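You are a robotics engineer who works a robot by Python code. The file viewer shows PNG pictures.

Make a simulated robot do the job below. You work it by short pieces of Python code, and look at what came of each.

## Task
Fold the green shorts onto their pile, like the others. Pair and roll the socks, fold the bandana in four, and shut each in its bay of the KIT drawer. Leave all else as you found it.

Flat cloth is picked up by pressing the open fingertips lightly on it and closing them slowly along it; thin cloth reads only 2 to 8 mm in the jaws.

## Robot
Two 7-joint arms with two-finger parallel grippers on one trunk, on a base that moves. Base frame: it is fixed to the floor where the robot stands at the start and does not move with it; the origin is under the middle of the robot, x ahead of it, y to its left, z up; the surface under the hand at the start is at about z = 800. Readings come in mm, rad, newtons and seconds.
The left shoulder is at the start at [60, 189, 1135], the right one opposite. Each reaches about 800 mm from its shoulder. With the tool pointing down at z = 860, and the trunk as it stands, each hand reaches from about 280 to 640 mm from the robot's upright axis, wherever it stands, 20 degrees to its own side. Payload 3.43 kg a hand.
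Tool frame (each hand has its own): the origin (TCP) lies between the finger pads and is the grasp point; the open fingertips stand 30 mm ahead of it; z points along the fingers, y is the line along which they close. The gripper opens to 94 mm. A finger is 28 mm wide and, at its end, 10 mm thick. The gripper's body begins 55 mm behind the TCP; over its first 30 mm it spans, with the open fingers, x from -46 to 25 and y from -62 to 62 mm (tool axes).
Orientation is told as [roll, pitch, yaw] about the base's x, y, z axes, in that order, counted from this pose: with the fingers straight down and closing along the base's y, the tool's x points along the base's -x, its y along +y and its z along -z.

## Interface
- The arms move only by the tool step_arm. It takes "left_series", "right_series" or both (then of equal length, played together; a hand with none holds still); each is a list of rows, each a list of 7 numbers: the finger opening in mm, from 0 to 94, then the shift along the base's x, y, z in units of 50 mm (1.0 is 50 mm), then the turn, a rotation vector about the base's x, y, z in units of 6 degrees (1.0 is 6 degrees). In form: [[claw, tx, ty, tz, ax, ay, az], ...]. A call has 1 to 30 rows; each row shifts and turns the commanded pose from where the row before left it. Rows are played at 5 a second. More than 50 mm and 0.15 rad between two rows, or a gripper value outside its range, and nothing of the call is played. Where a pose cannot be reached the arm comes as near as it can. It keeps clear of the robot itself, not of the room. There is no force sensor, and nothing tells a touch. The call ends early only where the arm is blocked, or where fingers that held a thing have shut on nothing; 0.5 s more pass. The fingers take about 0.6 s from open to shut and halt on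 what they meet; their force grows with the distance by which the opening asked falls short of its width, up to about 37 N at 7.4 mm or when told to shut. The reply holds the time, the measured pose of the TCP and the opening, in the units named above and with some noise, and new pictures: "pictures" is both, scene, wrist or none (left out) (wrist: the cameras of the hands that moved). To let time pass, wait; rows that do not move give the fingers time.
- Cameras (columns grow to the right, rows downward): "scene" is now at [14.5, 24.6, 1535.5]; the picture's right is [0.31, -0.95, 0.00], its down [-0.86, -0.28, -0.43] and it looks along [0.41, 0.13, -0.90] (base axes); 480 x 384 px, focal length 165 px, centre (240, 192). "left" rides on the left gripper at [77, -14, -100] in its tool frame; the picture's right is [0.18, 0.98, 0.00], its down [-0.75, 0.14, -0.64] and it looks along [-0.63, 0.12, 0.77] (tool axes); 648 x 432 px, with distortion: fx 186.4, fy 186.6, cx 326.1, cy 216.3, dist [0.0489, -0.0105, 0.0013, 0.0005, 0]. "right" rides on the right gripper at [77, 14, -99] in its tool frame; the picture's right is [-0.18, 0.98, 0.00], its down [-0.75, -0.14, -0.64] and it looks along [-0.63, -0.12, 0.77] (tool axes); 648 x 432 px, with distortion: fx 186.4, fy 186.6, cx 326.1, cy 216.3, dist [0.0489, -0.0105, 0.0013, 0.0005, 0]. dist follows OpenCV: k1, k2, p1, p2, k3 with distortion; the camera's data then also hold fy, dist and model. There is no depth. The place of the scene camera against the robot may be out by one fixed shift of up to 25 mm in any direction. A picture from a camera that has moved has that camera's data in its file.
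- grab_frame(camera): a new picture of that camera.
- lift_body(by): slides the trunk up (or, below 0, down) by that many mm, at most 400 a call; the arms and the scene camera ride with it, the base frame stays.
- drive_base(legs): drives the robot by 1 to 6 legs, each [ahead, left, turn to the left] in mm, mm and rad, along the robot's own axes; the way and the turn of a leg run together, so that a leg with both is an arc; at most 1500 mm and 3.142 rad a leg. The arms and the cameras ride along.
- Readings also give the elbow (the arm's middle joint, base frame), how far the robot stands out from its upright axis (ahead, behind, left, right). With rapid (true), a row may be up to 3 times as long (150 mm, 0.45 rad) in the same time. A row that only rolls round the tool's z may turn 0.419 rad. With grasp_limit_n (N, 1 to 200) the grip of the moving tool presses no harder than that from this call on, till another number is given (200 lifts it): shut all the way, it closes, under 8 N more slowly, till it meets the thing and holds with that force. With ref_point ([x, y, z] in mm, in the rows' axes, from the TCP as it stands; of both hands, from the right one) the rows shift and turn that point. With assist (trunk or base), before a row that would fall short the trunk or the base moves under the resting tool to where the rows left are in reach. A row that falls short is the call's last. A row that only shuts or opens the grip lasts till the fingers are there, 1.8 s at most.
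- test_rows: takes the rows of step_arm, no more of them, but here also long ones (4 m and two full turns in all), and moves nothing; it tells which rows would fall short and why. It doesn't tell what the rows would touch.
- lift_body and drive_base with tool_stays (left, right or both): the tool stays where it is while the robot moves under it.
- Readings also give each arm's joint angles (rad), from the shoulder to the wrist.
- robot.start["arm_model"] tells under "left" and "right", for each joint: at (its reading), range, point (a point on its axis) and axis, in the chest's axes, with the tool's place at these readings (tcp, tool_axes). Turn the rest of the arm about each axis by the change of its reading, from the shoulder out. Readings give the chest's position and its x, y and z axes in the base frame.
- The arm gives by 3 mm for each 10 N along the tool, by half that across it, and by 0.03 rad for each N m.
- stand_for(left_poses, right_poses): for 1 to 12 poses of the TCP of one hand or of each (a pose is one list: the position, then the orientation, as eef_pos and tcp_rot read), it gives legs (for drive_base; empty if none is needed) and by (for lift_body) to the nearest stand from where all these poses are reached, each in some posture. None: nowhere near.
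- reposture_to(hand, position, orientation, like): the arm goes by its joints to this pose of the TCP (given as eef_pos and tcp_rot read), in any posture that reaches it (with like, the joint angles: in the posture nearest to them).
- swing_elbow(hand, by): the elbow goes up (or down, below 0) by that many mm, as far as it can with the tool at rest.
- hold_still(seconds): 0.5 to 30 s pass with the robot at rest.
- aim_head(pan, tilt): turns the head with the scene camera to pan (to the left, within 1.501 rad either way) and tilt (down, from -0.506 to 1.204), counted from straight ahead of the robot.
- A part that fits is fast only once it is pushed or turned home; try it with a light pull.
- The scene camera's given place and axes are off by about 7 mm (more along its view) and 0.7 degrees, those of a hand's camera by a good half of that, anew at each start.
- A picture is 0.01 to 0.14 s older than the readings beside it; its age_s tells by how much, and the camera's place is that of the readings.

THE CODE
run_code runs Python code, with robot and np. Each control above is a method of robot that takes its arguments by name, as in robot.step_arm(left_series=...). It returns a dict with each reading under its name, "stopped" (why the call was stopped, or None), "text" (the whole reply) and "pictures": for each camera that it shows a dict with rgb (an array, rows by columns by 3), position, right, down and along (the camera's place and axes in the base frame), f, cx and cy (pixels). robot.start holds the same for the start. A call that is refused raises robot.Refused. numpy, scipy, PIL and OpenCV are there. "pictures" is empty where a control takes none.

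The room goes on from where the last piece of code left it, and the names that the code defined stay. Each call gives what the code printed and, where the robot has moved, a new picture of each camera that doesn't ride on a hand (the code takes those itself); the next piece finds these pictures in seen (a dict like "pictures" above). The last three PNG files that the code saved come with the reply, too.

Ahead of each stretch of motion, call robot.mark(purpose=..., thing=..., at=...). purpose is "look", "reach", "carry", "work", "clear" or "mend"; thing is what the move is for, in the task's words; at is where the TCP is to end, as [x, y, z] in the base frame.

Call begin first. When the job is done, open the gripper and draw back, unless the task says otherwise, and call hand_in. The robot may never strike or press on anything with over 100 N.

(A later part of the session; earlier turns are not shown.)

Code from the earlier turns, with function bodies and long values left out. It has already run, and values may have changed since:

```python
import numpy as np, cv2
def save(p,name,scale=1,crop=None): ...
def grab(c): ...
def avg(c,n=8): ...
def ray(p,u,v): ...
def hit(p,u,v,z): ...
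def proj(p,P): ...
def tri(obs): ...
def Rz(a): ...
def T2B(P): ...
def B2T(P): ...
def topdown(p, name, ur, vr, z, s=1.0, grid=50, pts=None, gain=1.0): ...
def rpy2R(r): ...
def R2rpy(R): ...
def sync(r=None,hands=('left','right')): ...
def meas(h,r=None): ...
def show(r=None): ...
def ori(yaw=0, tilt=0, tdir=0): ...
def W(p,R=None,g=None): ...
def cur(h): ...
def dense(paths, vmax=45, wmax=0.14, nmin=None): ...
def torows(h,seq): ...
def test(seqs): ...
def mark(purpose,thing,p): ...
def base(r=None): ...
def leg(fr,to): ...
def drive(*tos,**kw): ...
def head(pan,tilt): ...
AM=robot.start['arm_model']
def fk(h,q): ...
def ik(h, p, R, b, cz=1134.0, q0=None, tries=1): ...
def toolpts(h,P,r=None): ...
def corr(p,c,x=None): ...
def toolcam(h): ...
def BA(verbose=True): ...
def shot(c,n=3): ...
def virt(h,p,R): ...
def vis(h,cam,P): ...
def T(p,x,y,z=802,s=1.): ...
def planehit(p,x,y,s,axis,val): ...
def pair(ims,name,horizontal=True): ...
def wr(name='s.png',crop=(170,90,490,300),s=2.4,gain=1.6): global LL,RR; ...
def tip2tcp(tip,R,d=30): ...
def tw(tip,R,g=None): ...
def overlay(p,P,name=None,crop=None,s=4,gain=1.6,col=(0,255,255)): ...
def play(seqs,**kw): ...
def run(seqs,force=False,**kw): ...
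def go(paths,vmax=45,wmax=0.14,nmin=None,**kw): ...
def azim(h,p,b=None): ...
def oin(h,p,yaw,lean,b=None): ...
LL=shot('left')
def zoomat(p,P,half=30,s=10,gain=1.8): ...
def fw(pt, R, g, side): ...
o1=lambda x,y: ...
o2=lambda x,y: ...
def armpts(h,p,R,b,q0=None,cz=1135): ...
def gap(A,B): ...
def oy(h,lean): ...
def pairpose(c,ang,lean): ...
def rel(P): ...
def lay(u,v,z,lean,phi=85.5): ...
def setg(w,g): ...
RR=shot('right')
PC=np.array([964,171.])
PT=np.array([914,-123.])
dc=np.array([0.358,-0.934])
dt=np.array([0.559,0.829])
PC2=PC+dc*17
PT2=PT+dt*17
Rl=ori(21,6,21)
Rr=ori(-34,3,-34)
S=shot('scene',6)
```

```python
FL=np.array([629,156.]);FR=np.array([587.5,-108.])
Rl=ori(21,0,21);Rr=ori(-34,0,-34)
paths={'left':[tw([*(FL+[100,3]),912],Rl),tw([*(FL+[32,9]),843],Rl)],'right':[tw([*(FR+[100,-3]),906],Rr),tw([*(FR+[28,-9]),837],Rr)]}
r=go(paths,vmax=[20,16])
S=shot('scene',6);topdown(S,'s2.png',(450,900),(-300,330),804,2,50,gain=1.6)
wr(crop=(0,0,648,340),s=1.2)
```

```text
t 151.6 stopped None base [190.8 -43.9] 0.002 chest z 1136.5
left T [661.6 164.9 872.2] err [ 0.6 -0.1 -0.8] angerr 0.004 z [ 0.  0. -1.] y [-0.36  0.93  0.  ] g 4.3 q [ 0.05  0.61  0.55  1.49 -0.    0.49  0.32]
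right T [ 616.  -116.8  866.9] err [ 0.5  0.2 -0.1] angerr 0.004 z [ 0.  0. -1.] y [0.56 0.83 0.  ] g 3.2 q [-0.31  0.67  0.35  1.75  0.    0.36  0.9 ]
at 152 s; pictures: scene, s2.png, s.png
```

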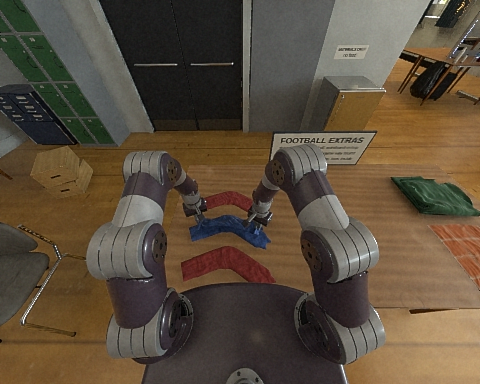

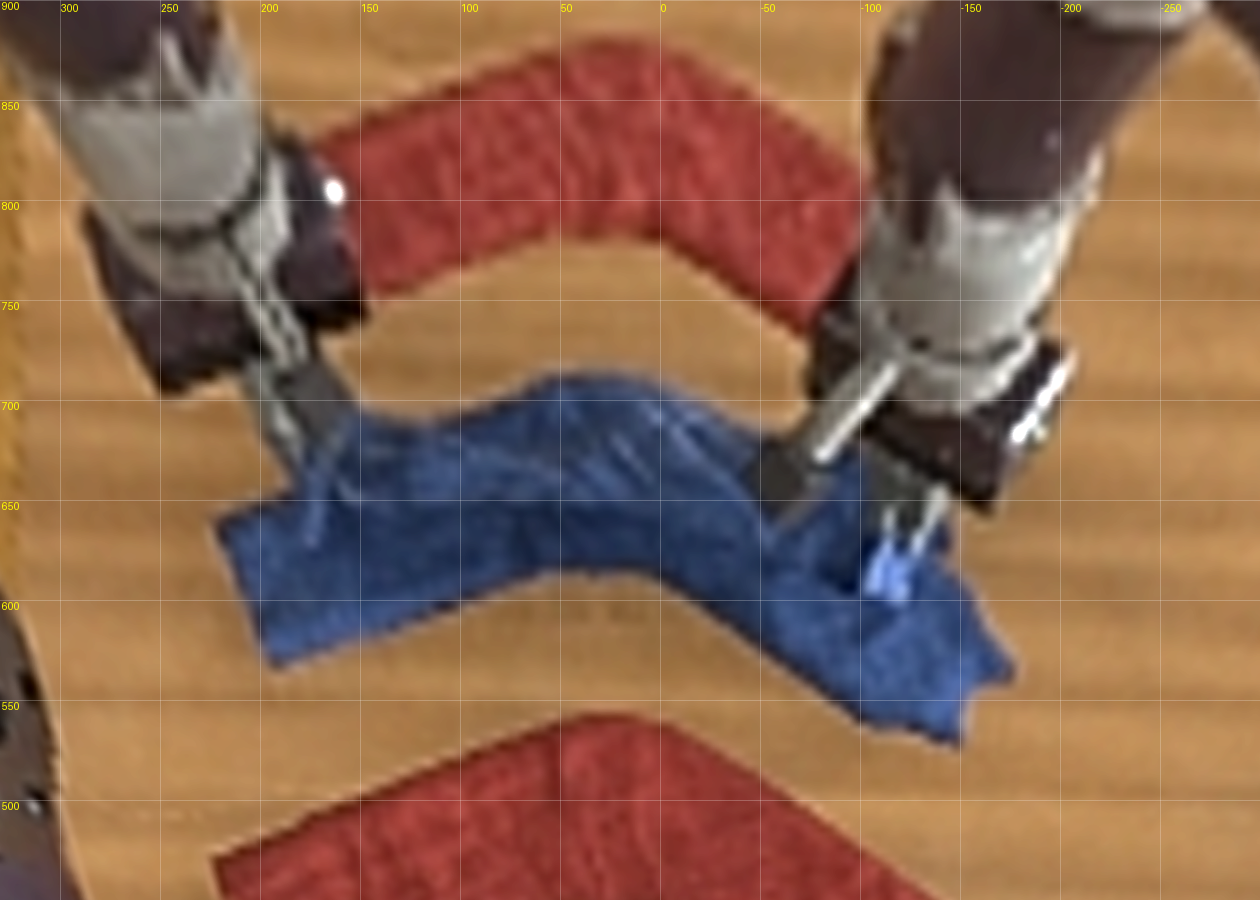

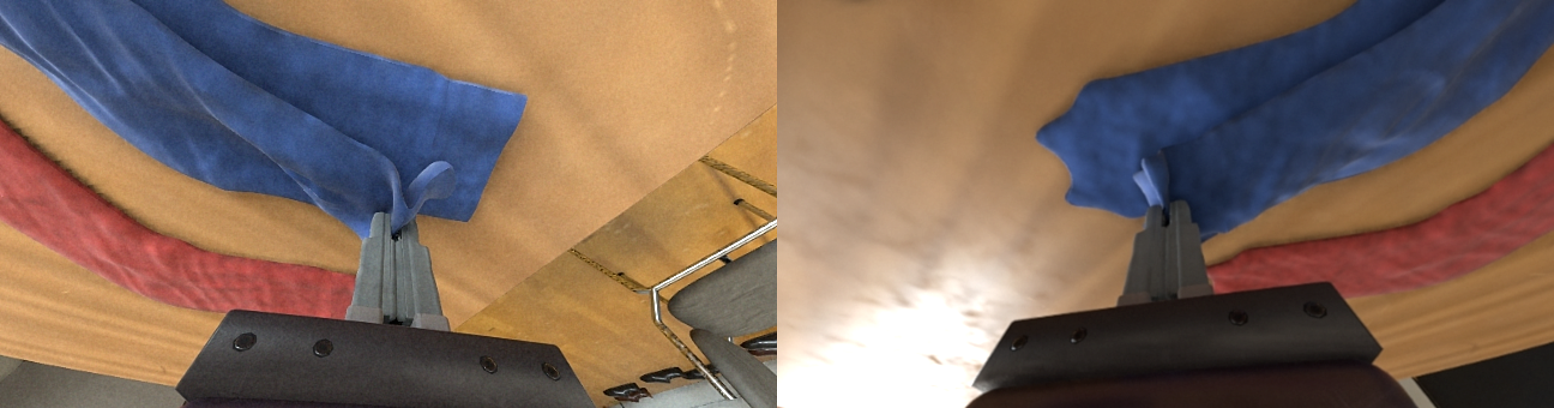

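```python
paths={'left':[tw([*(FL+[8,5]),822],Rl),tw([*(FL+[0,-2]),809],Rl),tw([*(FL-dc*19),808],Rl,44)],'right':[tw([*(FR+[4,-6]),816],Rr),tw([*(FR+[1,2]),803],Rr),tw([*(FR-dt*19),802],Rr,44)]}
r=go(paths,vmax=12,nmin=[2,2,5])
wr('s3.png')
mark('clear','far blue sock',[680,-120,890])
Rl2=ori(21,0,21)
paths={'left':[tw([*(FL-dc*19),835],Rl),tw([700,170,870],Rl)],'right':[tw([*(FR-dt*19),829],Rr),tw([665,-122,864],Rr)]}
r=go(paths,vmax=[20,40])
S=shot('scene',6);topdown(S,'s2.png',(450,900),(-300,330),804,2,50,gain=1.6)
wr(crop=(0,0,648,340),s=1.2)
```

```text
t 154.0 stopped None base [190.8 -43.9] 0.002 chest z 1136.6
left T [623.4 173.5 838. ] err [ 1.2 -0.3  0. ] angerr 0.004 z [ 0. -0. -1.] y [-0.36  0.93 -0.  ] g 43.7 q [0.08 0.59 0.64 1.57 0.   0.33 0.28]
right T [ 576.9 -123.8  832. ] err [ 0.  -0.1  0. ] angerr 0.003 z [ 0. -0. -1.] y [ 0.56  0.83 -0.  ] g 44.0 q [-0.33  0.68  0.44  1.83 -0.    0.18  0.92]
t 155.7 stopped None base [190.8 -43.9] 0.002 chest z 1136.5
left T [700.3 170.  899.7] err [ 0.3  0.  -0.3] angerr 0.003 z [ 0.  0. -1.] y [-0.36  0.93  0.  ] g 43.5 q [ 0.06  0.66  0.46  1.37 -0.    0.65  0.31]
right T [ 664.9 -122.5  893.7] err [-0.1 -0.5 -0.3] angerr 0.004 z [-0. -0. -1.] y [ 0.56  0.83 -0.  ] g 44.0 q [-0.26  0.73  0.27  1.6   0.    0.55  0.86]
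at 156 s; pictures: scene, s3.png, s2.png, s.png
```

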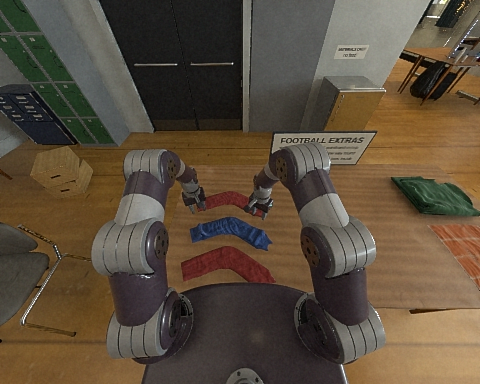

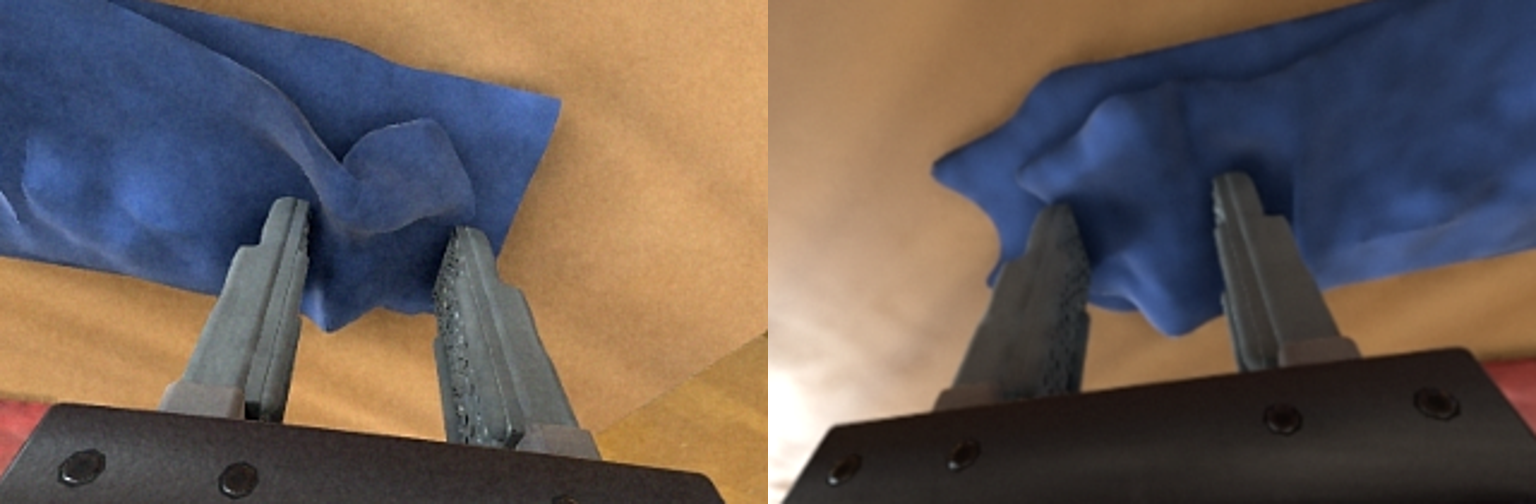

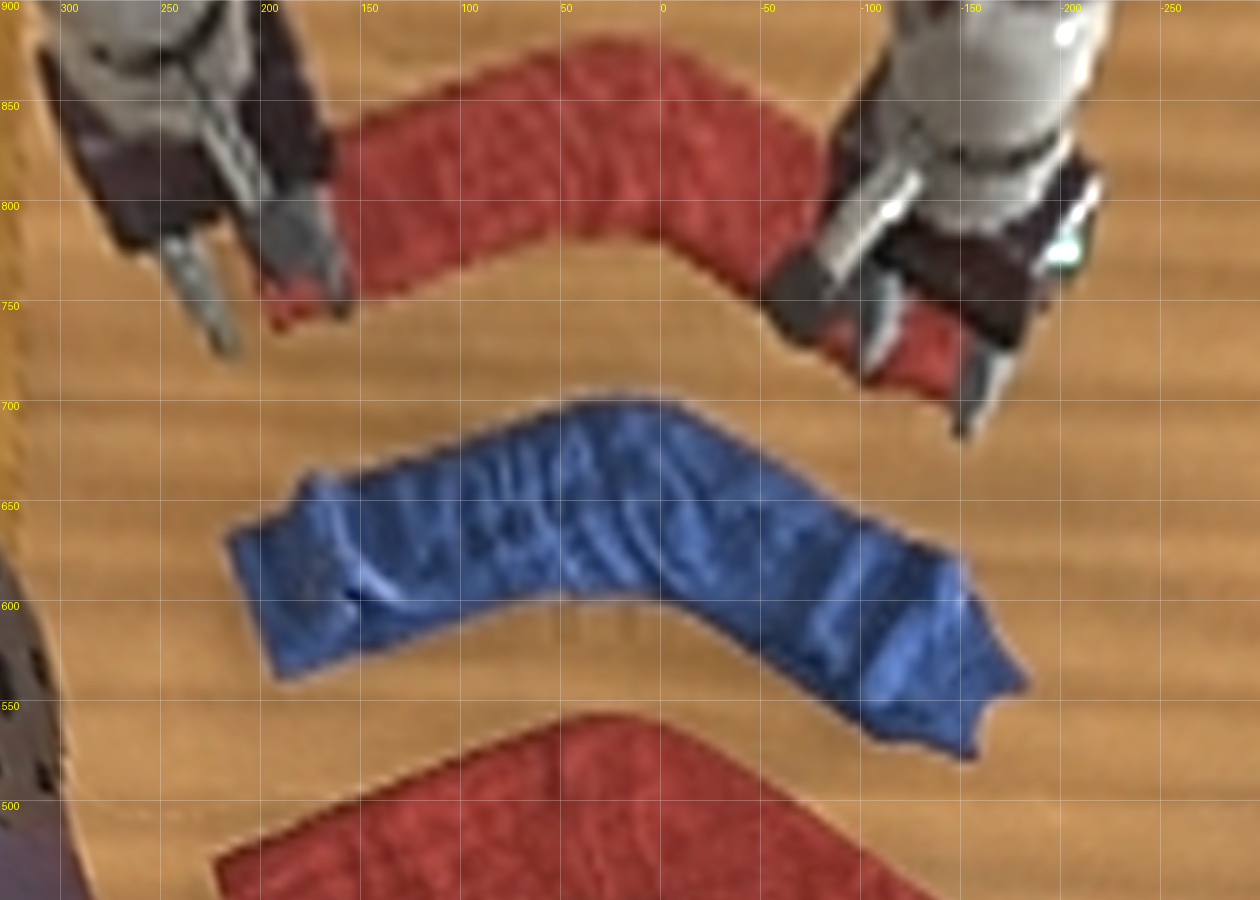

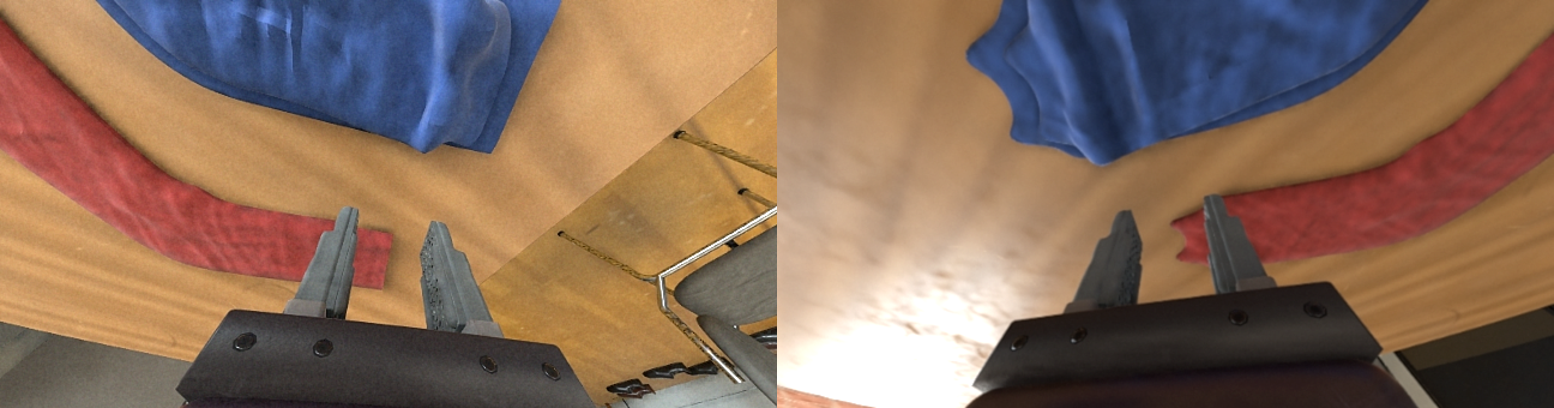

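```python
PC=np.array([788,171.]);PT=np.array([744,-124.])
pair([topdown(LL,None,(660,920),(20,280),803,2.8,20,pts=[PC],gain=1.6),topdown(RR,None,(640,900),(-240,20),798,2.8,20,pts=[PT],gain=1.6)],'l.png')
```

```text
at 156 s; pictures: l.png
```

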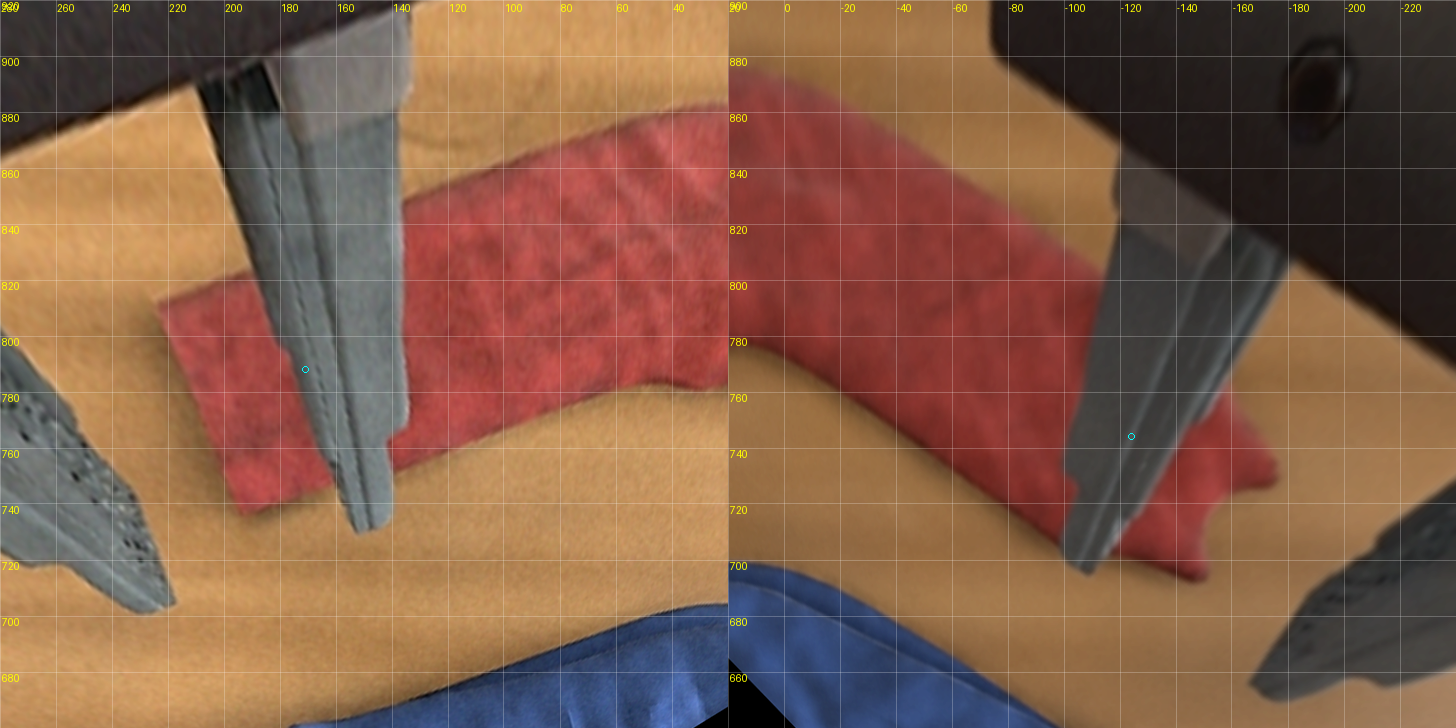

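```python
PC=np.array([787,174.]);PT=np.array([741,-127.])
mark('reach','far red sock',[*PT,826])
r=go({'left':[tw([*(PC-[10,0]),830],Rl,36),tw([*PC,812],Rl),tw([*PC,802],Rl)],'right':[tw([*(PT-[10,0]),824],Rr,36),tw([*PT,806],Rr),tw([*PT,795.5],Rr)]},vmax=[40,20,6])
PC2=PC+dc*14;PT2=PT+dt*14
mark('work','far red sock',[*PT2,826])
r=go({'left':[tw([*PC2,802],Rl,0)]*2,'right':[tw([*PT2,795.5],Rr,0)]*2},nmin=[7,2])
wr('s2.png')
assert r['left_gripper_width']>1.5 and r['right_gripper_width']>1.5
mark('carry','far red sock',[*(PT2-[339,0]),835])
r=go({'left':[tw([*(PC2-[3,0]),835],Rl),tw([*(PC2-[25,0]),885],Rl),tw([*(PC2-[70,0]),945],Rl)],'right':[tw([*(PT2-[3,0]),829],Rr),tw([*(PT2-[25,0]),879],Rr),tw([*(PT2-[70,0]),939],Rr)]},vmax=28)
wr(crop=(0,0,648,340),s=1.2)
```

```text
t 157.4 stopped None base [190.8 -44. ] 0.002 chest z 1136.9
left T [787.8 173.7 834.8] err [ 0.8 -0.3  2.8] angerr 0.003 z [ 0.  0. -1.] y [-0.36  0.93  0.  ] g 35.6 q [0.06 1.17 0.25 0.86 0.   0.86 0.31]
right T [ 741.3 -127.5  827.7] err [ 0.3 -0.5  2.2] angerr 0.007 z [ 0.01  0.   -1.  ] y [0.56 0.83 0.  ] g 35.9 q [-0.22  1.1   0.17  1.19 -0.    0.67  0.81]
t 159.7 stopped None base [190.8 -44. ] 0.002 chest z 1136.7
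left T [793.5 160.2 835.1] err [ 1.4 -0.7  3.1] angerr 0.009 z [ 0.01  0.01 -1.  ] y [-0.36  0.93  0.  ] g 4.9 q [ 0.03  1.19  0.23  0.84 -0.01  0.88  0.34]
right T [ 749.2 -116.   827.9] err [ 0.4 -0.6  2.4] angerr 0.004 z [ 0. -0. -1.] y [ 0.56  0.83 -0.  ] g 3.5 q [-0.23  1.14  0.15  1.13 -0.    0.72  0.83]
t 163.8 stopped None base [190.8 -44. ] 0.002 chest z 1136.5
left T [722.  161.  974.5] err [ 0.   0.1 -0.5] angerr 0.005 z [ 0.  0. -1.] y [-0.36  0.93  0.  ] g 4.6 q [ 0.04  0.6   0.36  1.31 -0.    0.86  0.34]
right T [ 678.6 -116.3  969.4] err [-0.2 -0.9  0.4] angerr 0.005 z [ 0.  0. -1.] y [0.56 0.83 0.  ] g 3.5 q [-0.27  0.62  0.2   1.57 -0.    0.75  0.87]
at 164 s; pictures: scene, s2.png, s.png
```

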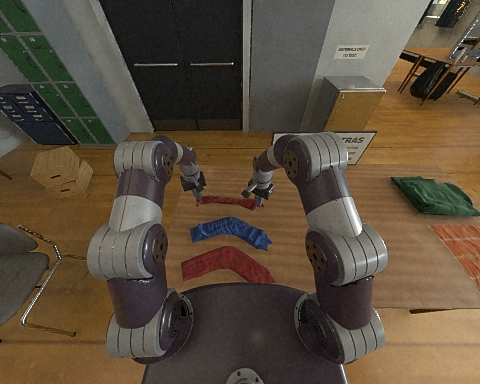

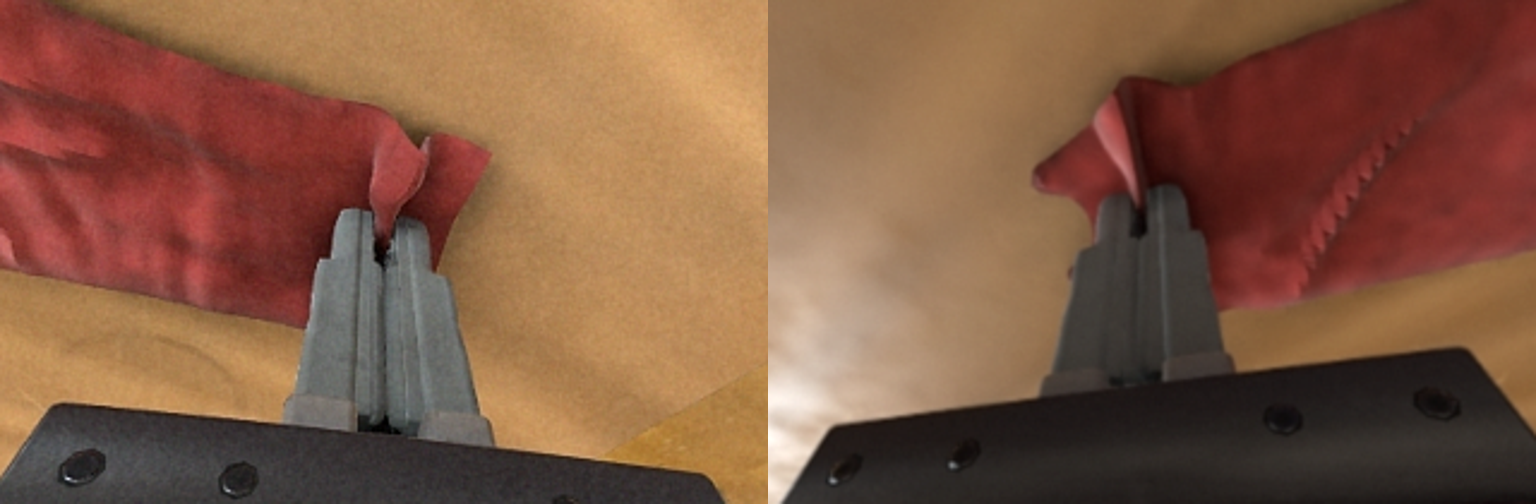

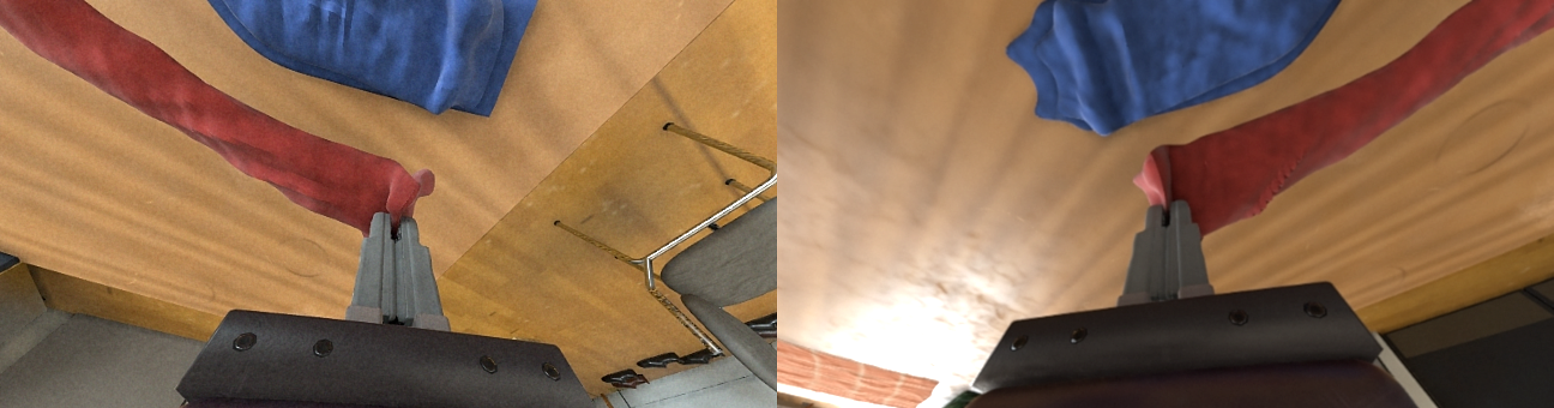

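```python
r=drive((10,0,0))
LL=shot('left');RR=shot('right')
S=shot('scene',6);topdown(S,'s2.png',(280,760),(-300,330),802,2,50,gain=1.6)
pair([topdown(LL,None,(340,600),(0,260),803,2.8,20,gain=1.6),topdown(RR,None,(330,590),(-220,40),798,2.8,20,gain=1.6)],'l.png')
```

```text
t 166.2 stopped None base [ 9.3 -0.1] -0.007 chest z 1136.5
left T [540.9 203.4 974. ] err [0. 0. 0.] angerr 0.0 z [ 0.  0. -1.] y [-0.36  0.93  0.  ] g 4.6 q [ 0.04  0.6   0.36  1.31 -0.    0.86  0.34]
right T [496.3 -73.5 969.2] err [0. 0. 0.] angerr 0.0 z [-0. -0. -1.] y [ 0.57  0.82 -0.  ] g 3.5 q [-0.27  0.62  0.2   1.57 -0.    0.75  0.87]
at 166 s; pictures: scene, s2.png, l.png
```

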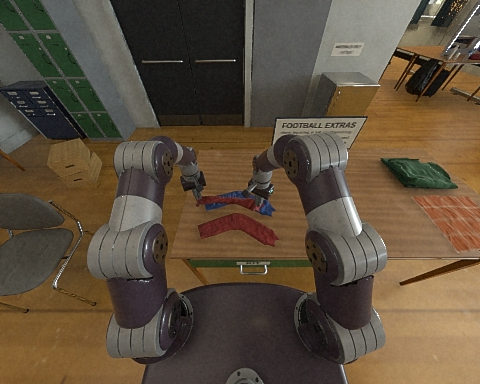

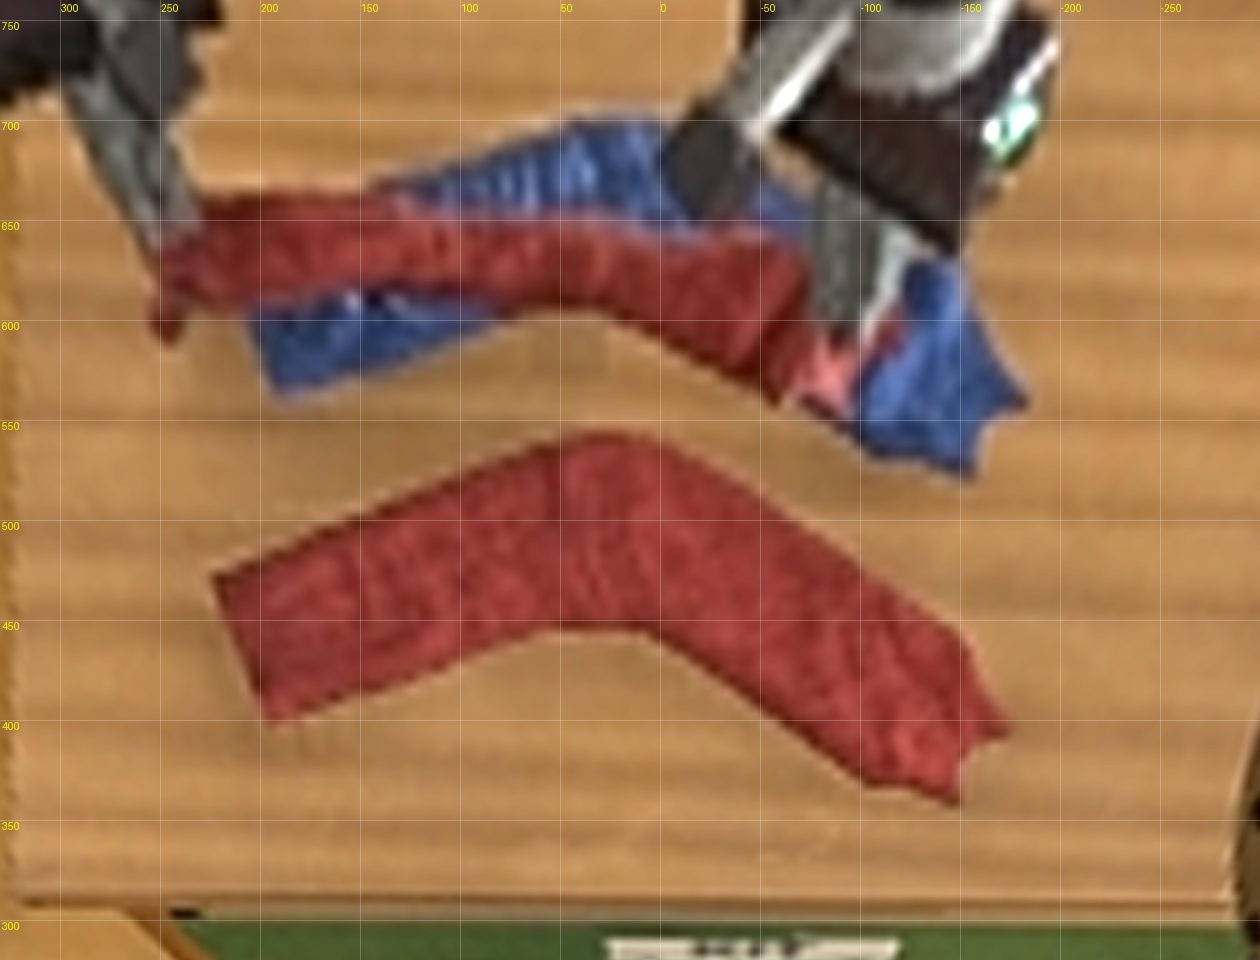

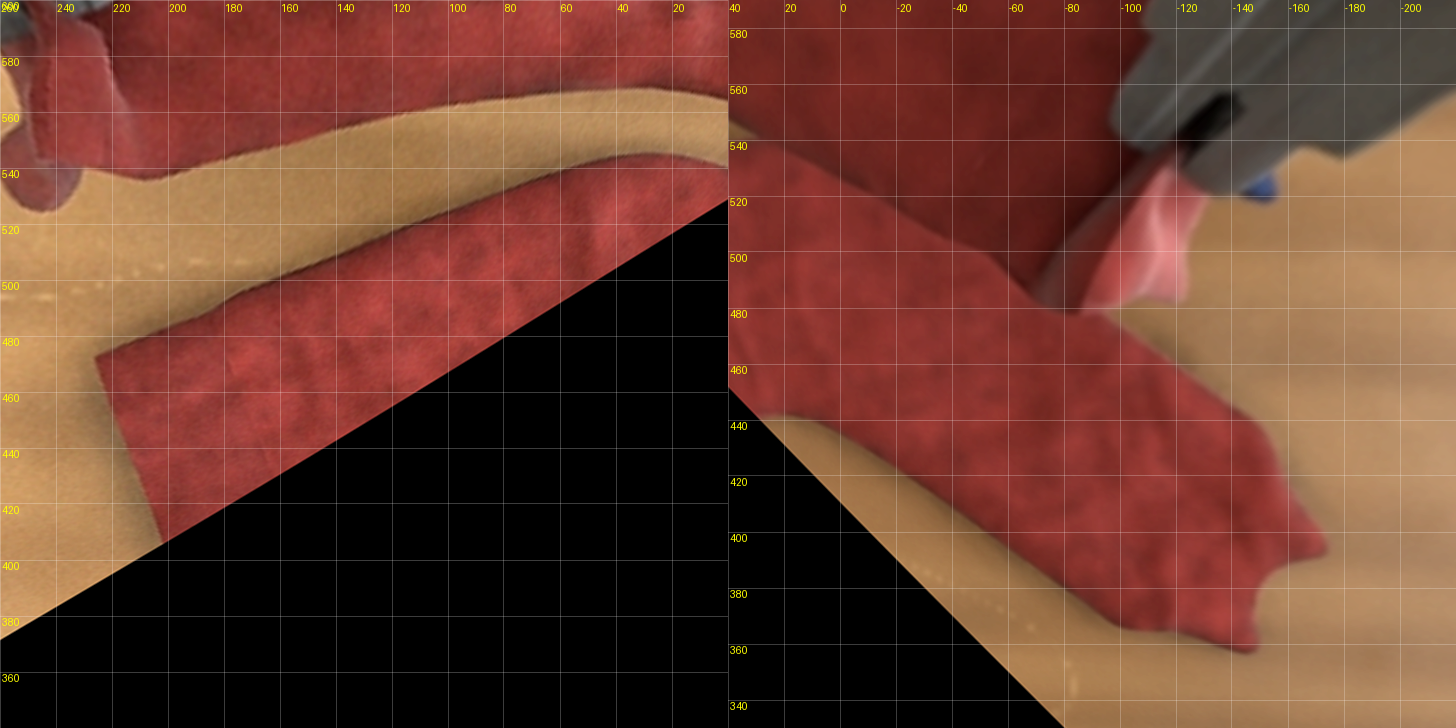

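```python
FL=PC2+[-340,2];FR=PT2+[-336.5,2]
mark('carry','far red sock',[*FR,832])
paths={'left':[tw([*(FL+[82,6]),912],Rl),tw([*(FL+[27,8]),843],Rl)],'right':[tw([*(FR+[82,0]),906],Rr),tw([*(FR+[24,-8]),837],Rr)]}
r=go(paths,vmax=[20,16])
S=shot('scene',6);topdown(S,'s2.png',(280,760),(-300,330),804,2,50,gain=1.6)
wr(crop=(0,0,648,340),s=1.2)
```

```text
t 169.1 stopped None base [ 9.3 -0.1] -0.007 chest z 1136.5
left T [479.2 170.7 873.2] err [ 0.2 -0.2  0.2] angerr 0.006 z [ 0.  0. -1.] y [-0.36  0.93  0.  ] g 4.6 q [-0.04  0.6   0.56  1.49 -0.01  0.49  0.41]
right T [ 436.5 -120.7  865.9] err [ 0.2  0.7 -1.1] angerr 0.004 z [-0.  0. -1.] y [0.56 0.83 0.  ] g 3.5 q [-0.19  0.64  0.4   1.75  0.    0.35  0.77]
at 169 s; pictures: scene, s2.png, s.png
```

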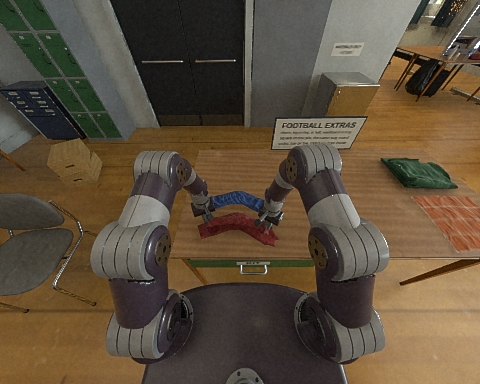

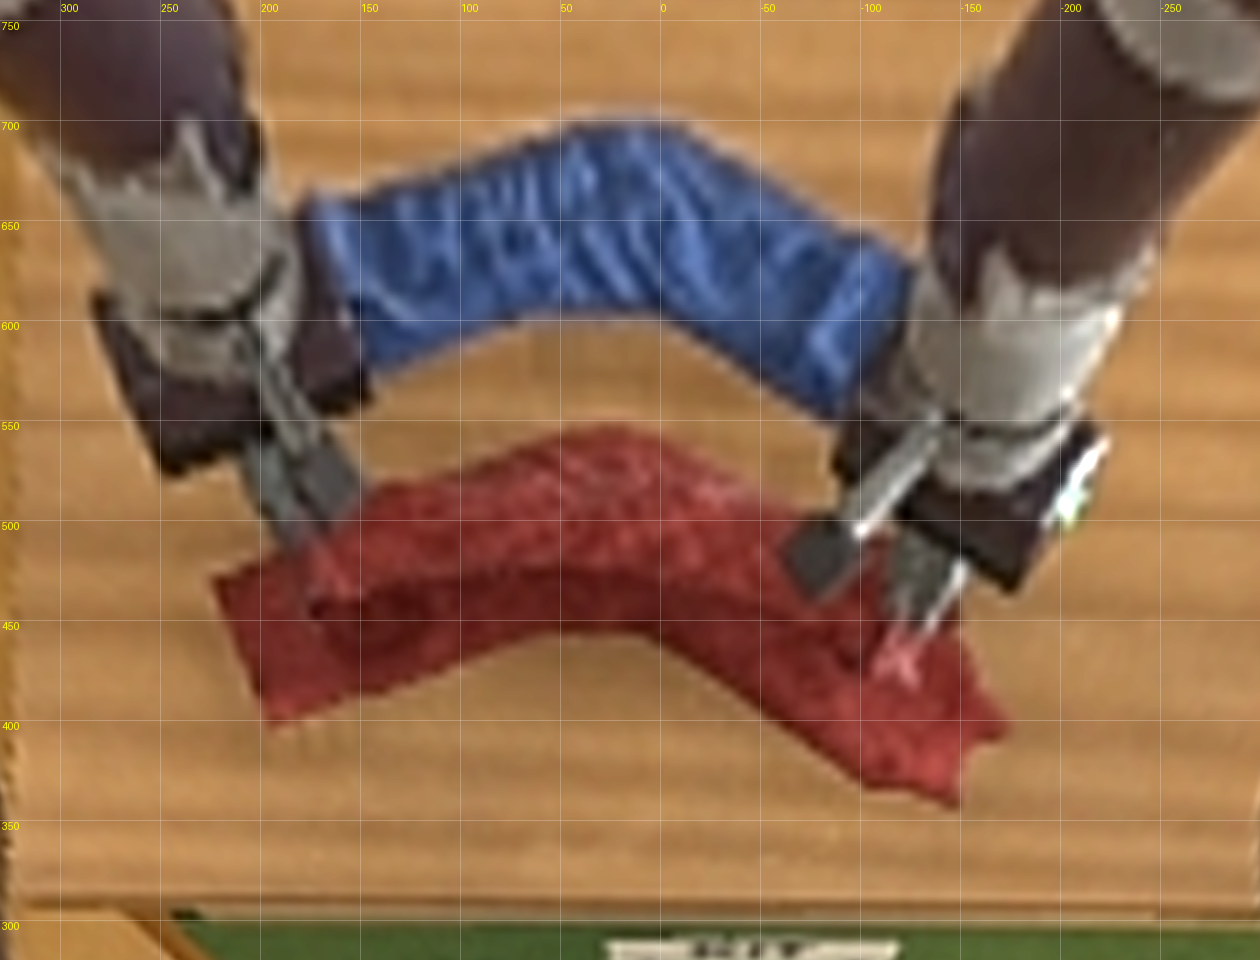

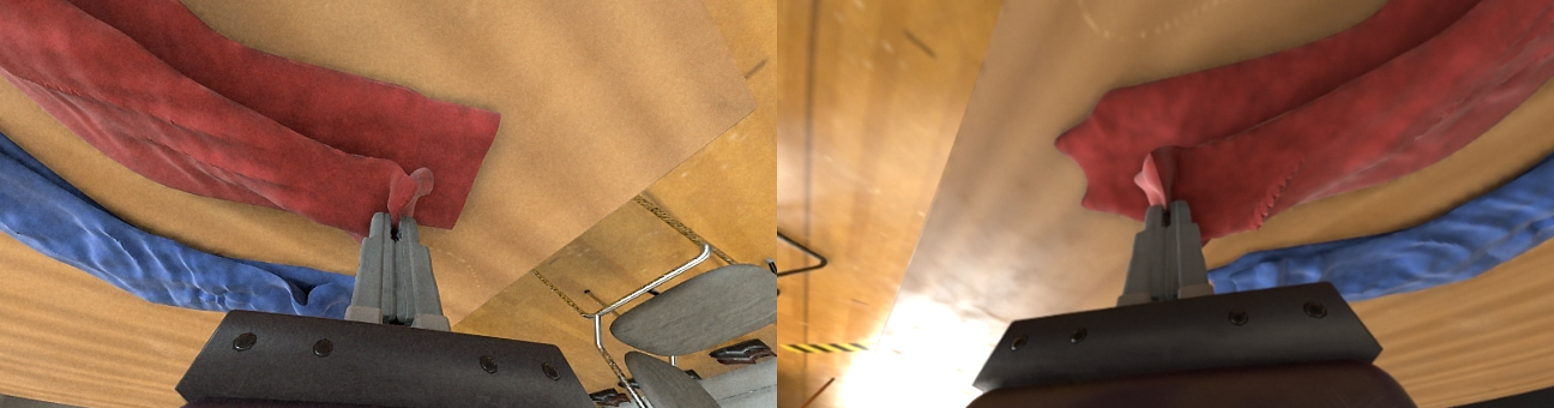

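```python
paths={'left':[tw([*(FL+[6,5]),822],Rl),tw([*(FL+[-1,-1]),808],Rl),tw([*(FL-dc*18),806.5],Rl,42)],'right':[tw([*(FR+[3,-6]),816],Rr),tw([*(FR+[0,1]),802],Rr),tw([*(FR-dt*18),800.5],Rr,42)]}
r=go(paths,vmax=12,nmin=[2,2,5])
wr('s3.png')
def rollR(az,lean):  # closing line along az, fingers leaning forward along az by lean
    return ori(az-90,lean,az)
def trace(h,poses,b,q0=None,cz=1136.5):
    q=q0;out=[]
    for p,R in poses:
        e,q=ik(h,p,R,b,cz,q);out.append((round(e),q.round(2).tolist()))
    return out
b=base()
for h in ('left','right'):
  for P,az in (((395,-135),56),((460,-40),56),((495,20),83),((470,120),111),((445,190),111)):
    ps=[(tip2tcp([*P,815],rollR(az,l)),rollR(az,l)) for l in (0,-25,-50)];ps2=[(tip2tcp([*P,815],rollR(az,l)),rollR(az,l)) for l in (0,20,40)]
    print(h,P,az,trace(h,ps,b)[-1],trace(h,ps2,b)[-1])
```

```text
t 171.5 stopped None base [ 9.3 -0.1] -0.007 chest z 1136.6
left T [446.3 179.4 836.8] err [ 0.7 -0.3  0.3] angerr 0.005 z [ 0. -0. -1.] y [-0.35  0.94 -0.  ] g 42.4 q [-0.02  0.6   0.64  1.55  0.    0.34  0.39]
right T [ 402.2 -127.6  831.1] err [-0.   0.7  0.6] angerr 0.006 z [ 0.01  0.   -1.  ] y [0.56 0.83 0.  ] g 42.1 q [-0.19  0.65  0.5   1.81  0.01  0.17  0.77]
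left (395, -135) 56 (13, [-0.39, 1.34, -0.21, 1.62, 1.12, 0.94, -1.12]) (23, [-1.06, 1.33, -0.22, 1.48, -0.75, 0.94, 1.02])
left (460, -40) 56 (36, [-0.18, 1.34, -0.22, 1.58, 0.95, 0.94, -1.13]) (0, [-0.85, 1.13, 0.17, 1.34, -0.87, 0.94, 0.95])
left (495, 20) 83 (7, [0.02, 1.34, -0.21, 1.65, 1.17, 0.94, -1.13]) (28, [-0.64, 1.32, -0.22, 1.48, -0.71, 0.94, 1.04])
left (470, 120) 111 (0, [0.3, 0.46, 1.4, 0.88, 1.31, 0.91, -1.05]) (31, [-0.41, 1.28, -0.22, 1.6, -0.57, 0.94, 1.2])
left (445, 190) 111 (0, [0.51, 0.63, 1.04, 1.2, 1.22, 0.94, -1.23]) (9, [-0.3, 1.26, -0.21, 1.7, -0.66, 0.94, 1.21])
right (395, -135) 56 (48, [-0.44, 1.26, -0.21, 1.78, -0.49, 0.94, 1.41]) (0, [0.27, 0.84, 0.38, 2.15, -1.04, -0.79, 1.28])
right (460, -40) 56 (91, [-0.54, 1.3, -0.22, 1.54, -0.4, 0.94, 1.37]) (0, [-0.09, 0.14, 1.64, 0.96, 1.69, 0.53, -0.9])
right (495, 20) 83 (88, [-0.69, 1.35, -0.21, 1.42, -0.65, 0.94, 1.2]) (0, [-0.15, 0.71, 0.88, 1.08, 1.26, 0.71, -0.83])
right (470, 120) 111 (73, [-0.93, 1.39, -0.22, 1.35, -0.81, 0.94, 1.06]) (0, [-0.36, 1.09, 0.36, 1.07, 0.96, 0.9, -0.74])
right (445, 190) 111 (95, [-1.02, 1.42, -0.21, 1.24, -0.74, 0.94, 1.06]) (0, [-0.51, 1.1, 0.37, 1.01, 1.02, 0.85, -0.64])
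at 172 s; pictures: scene, s3.png
```

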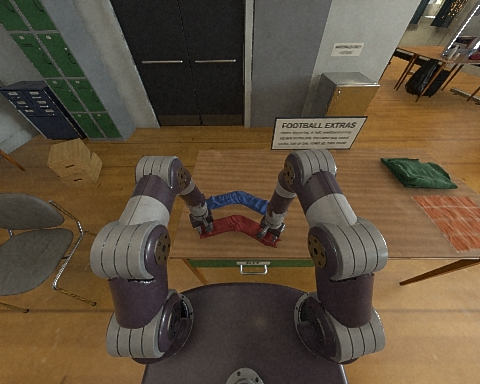

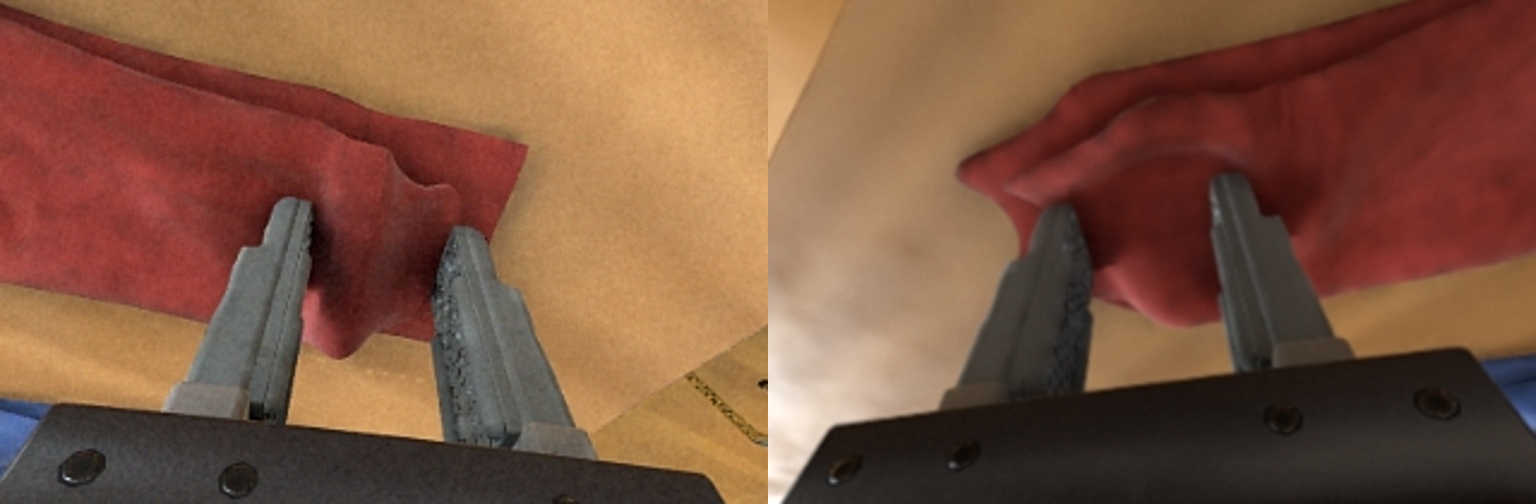

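```python
# planar arm table: wrist (D,z) -> range of forearm tilt
m=AM['left'];rg=np.array(m['range'])
g2,g3,g4=np.meshgrid(np.linspace(rg[1,0]+.05,rg[1,1]-.05,110),np.linspace(-0.2,rg[2,1]-.05,70),np.linspace(rg[3,0]+.05,rg[3,1]-.05,100),indexing='ij')
pt=np.array(m['point']);az0=m['at'][0];e_=np.array([np.cos(az0),np.sin(az0),0])
pl=lambda v:complex(v[2],v@e_)
l1,l2,l3=pl(pt[2]-pt[1]),pl(pt[3]-pt[2]),pl(pt[5]-pt[3]);fa=pl(-np.array(m['axis'][4]))
a2=g2-m['at'][1];a3=a2+g3-m['at'][2];a4=a3+g4-m['at'][3]
w=l1*np.exp(1j*a2)+l2*np.exp(1j*a3)+l3*np.exp(1j*a4);ph=np.pi-np.angle(fa*np.exp(1j*a4))%(2*np.pi)
iD=np.round(w.imag/10).astype(int).ravel();iZ=np.round(w.real/10).astype(int).ravel()+65;ok=iD>=0
PMIN=np.full((70,131),9.);PMAX=np.full((70,131),-9.)
np.minimum.at(PMIN,(iD[ok],iZ[ok]),ph.ravel()[ok]);np.maximum.at(PMAX,(iD[ok],iZ[ok]),ph.ravel()[ok])
print([(D,np.degrees([PMIN[D//10,65-13],PMAX[D//10,65-13]]).round()) for D in (250,300,350,400,450,500,550)])
def q6min(h,p,R,b,cz=1136.5):
    s=np.array(b[:2])+Rz(b[2])[:2,:2]@np.array([58,189 if h=='left' else -189.]);wp=p-205*R[:,2];dd=wp[:2]-s;D=np.linalg.norm(dd)
    i,j=int(round(D/10)),int(round((wp[2]-cz)/10))+65
    if i>69 or PMIN[i,j]>5: return 9,9
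    ps=np.linspace(PMIN[i,j],PMAX[i,j],7);F=np.c_[np.outer(np.sin(ps),dd/D),-np.cos(ps)];a=np.arccos(np.clip(F@R[:,2],-1,1));return a.min(),a[2]
def clear(b):
    Rm=Rz(-b[2])[:2,:2];c=1e9
    for L_ in ([372,262],[372,-1285]):
        x,y=np.abs(Rm@(np.array(L_)-b[:2]));c=min(c,np.hypot(max(x-235,0),max(y-212,0))-30)
    col=max((Rz(b[2])[:2,:2]@k)[0] for k in ([-95,108],[-95,-108],[-235,108],[-235,-108]))+b[0]
    return min(c,266-col)
def scan(du,lo=-45,hi=18,cz=1136.5,show_=6):
    PS=[((385+du,-145),56,hi,0),((415+du,-105),56,hi,lo),((470+du,-25),56,hi,lo),((495+du,30),83,hi,lo),((470+du,110),111,hi,lo),((445+du,185),111,0,lo)]
    poses=[(tip2tcp([*P,820],rollR(az,l)),rollR(az,l)) for P,az,h_,l_ in PS for l in np.linspace(l_,h_,5)]
    out=[]
    for u in range(-60,330,20):
      for v in range(-120,300,20):
        for hd in np.arange(-1.0,0.3,0.1):
            b=np.array([u,v,hd])
            if clear(b)<30: continue
            a=np.array([q6min('left',p,R,b,cz) for p,R in poses])
            out.append((max(a[:,0].max()-0.9,0.2-a[:,1].min()),u,v,round(hd,1),a[:,0].max().round(2),a[:,1].min().round(2)))
    out.sort();print(*out[:show_],sep='\n')
scan(0);print();scan(160)
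```

```text
[(250, array([-16.,  14.])), (300, array([-6., 22.])), (350, array([ 5., 33.])), (400, array([14., 43.])), (450, array([24., 52.])), (500, array([35., 58.])), (550, array([48., 66.]))]
(np.float64(0.027689378152491395), -20, 160, np.float64(-0.7), np.float64(0.93), np.float64(0.17))
(np.float64(0.028333257586244942), -40, 100, np.float64(-1.0), np.float64(0.93), np.float64(0.17))
(np.float64(0.028333257586244942), -40, 160, np.float64(-1.0), np.float64(0.92), np.float64(0.17))
(np.float64(0.028333257586244942), -40, 180, np.float64(-1.0), np.float64(0.92), np.float64(0.17))
(np.float64(0.028333257586244942), -20, 20, np.float64(-1.0), np.float64(0.91), np.float64(0.17))
(np.float64(0.028333257586244942), -20, 160, np.float64(-0.8), np.float64(0.91), np.float64(0.17))

(np.float64(0.028333257586244942), 120, 100, np.float64(-1.0), np.float64(0.93), np.float64(0.17))
(np.float64(0.028333257586244942), 140, 20, np.float64(-1.0), np.float64(0.91), np.float64(0.17))
(np.float64(0.028333257586244942), 220, -100, np.float64(-0.3), np.float64(0.91), np.float64(0.17))
(np.float64(0.028333257586244942), 260, -80, np.float64(-0.0), np.float64(0.93), np.float64(0.17))
(np.float64(0.030121039083668588), 200, -20, np.float64(-0.3), np.float64(0.93), np.float64(0.17))
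(np.float64(0.03190590634232893), 180, -40, np.float64(-0.5), np.float64(0.93), np.float64(0.17))
at 172 s; pictures: none, as the robot has not moved
```

```python
mark('clear','red socks',[340,-340,950])
paths={'left':[tw([*(FL-dc*18),840],Rl),tw([380,90,905],ori(0),50),tw([320,-40,905],ori(-25),50)],'right':[tw([*(FR-dt*18),834],Rr),tw([380,-230,900],ori(-15),60),tw([335,-370,920],ori(0),60)]}
r=go(paths,vmax=[20,45,45])
mark('reach','red socks',[388,-143,880])
r=drive((100,-20,0))
LL=shot('left');S=shot('scene',6)
topdown(S,'s2.png',(280,760),(-300,330),804,2,50,gain=1.6)
topdown(LL,'l.png',(300,580),(-220,140),805,3,20,gain=1.6)
```

```text
t 173.9 stopped None base [ 9.3 -0.1] -0.007 chest z 1136.4
left T [320.8 -39.8 935.4] err [0.8 0.2 0.4] angerr 0.005 z [ 0.  0. -1.] y [0.43 0.91 0.  ] g 50.2 q [-0.73  0.26  0.6   1.8  -0.01  0.47  0.31]
right T [ 334.8 -369.7  949.6] err [-0.2  0.3 -0.4] angerr 0.009 z [-0.    0.01 -1.  ] y [0.   1.   0.01] g 60.2 q [ 0.59  0.31  0.4   2.    0.01  0.44 -0.61]
t 175.5 stopped None base [ 99.4 -20.1] 0.002 chest z 1136.3
left T [414.8 -60.5 934.6] err [0. 0. 0.] angerr 0.0 z [ 0.  0. -1.] y [0.42 0.91 0.  ] g 50.2 q [-0.73  0.26  0.6   1.8  -0.    0.47  0.3 ]
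right T [ 430.6 -389.9  948.7] err [0. 0. 0.] angerr 0.0 z [-0.  0. -1.] y [-0.  1.  0.] g 60.2 q [ 0.59  0.31  0.4   2.    0.    0.44 -0.6 ]
at 175 s; pictures: scene, s2.png, l.png
```

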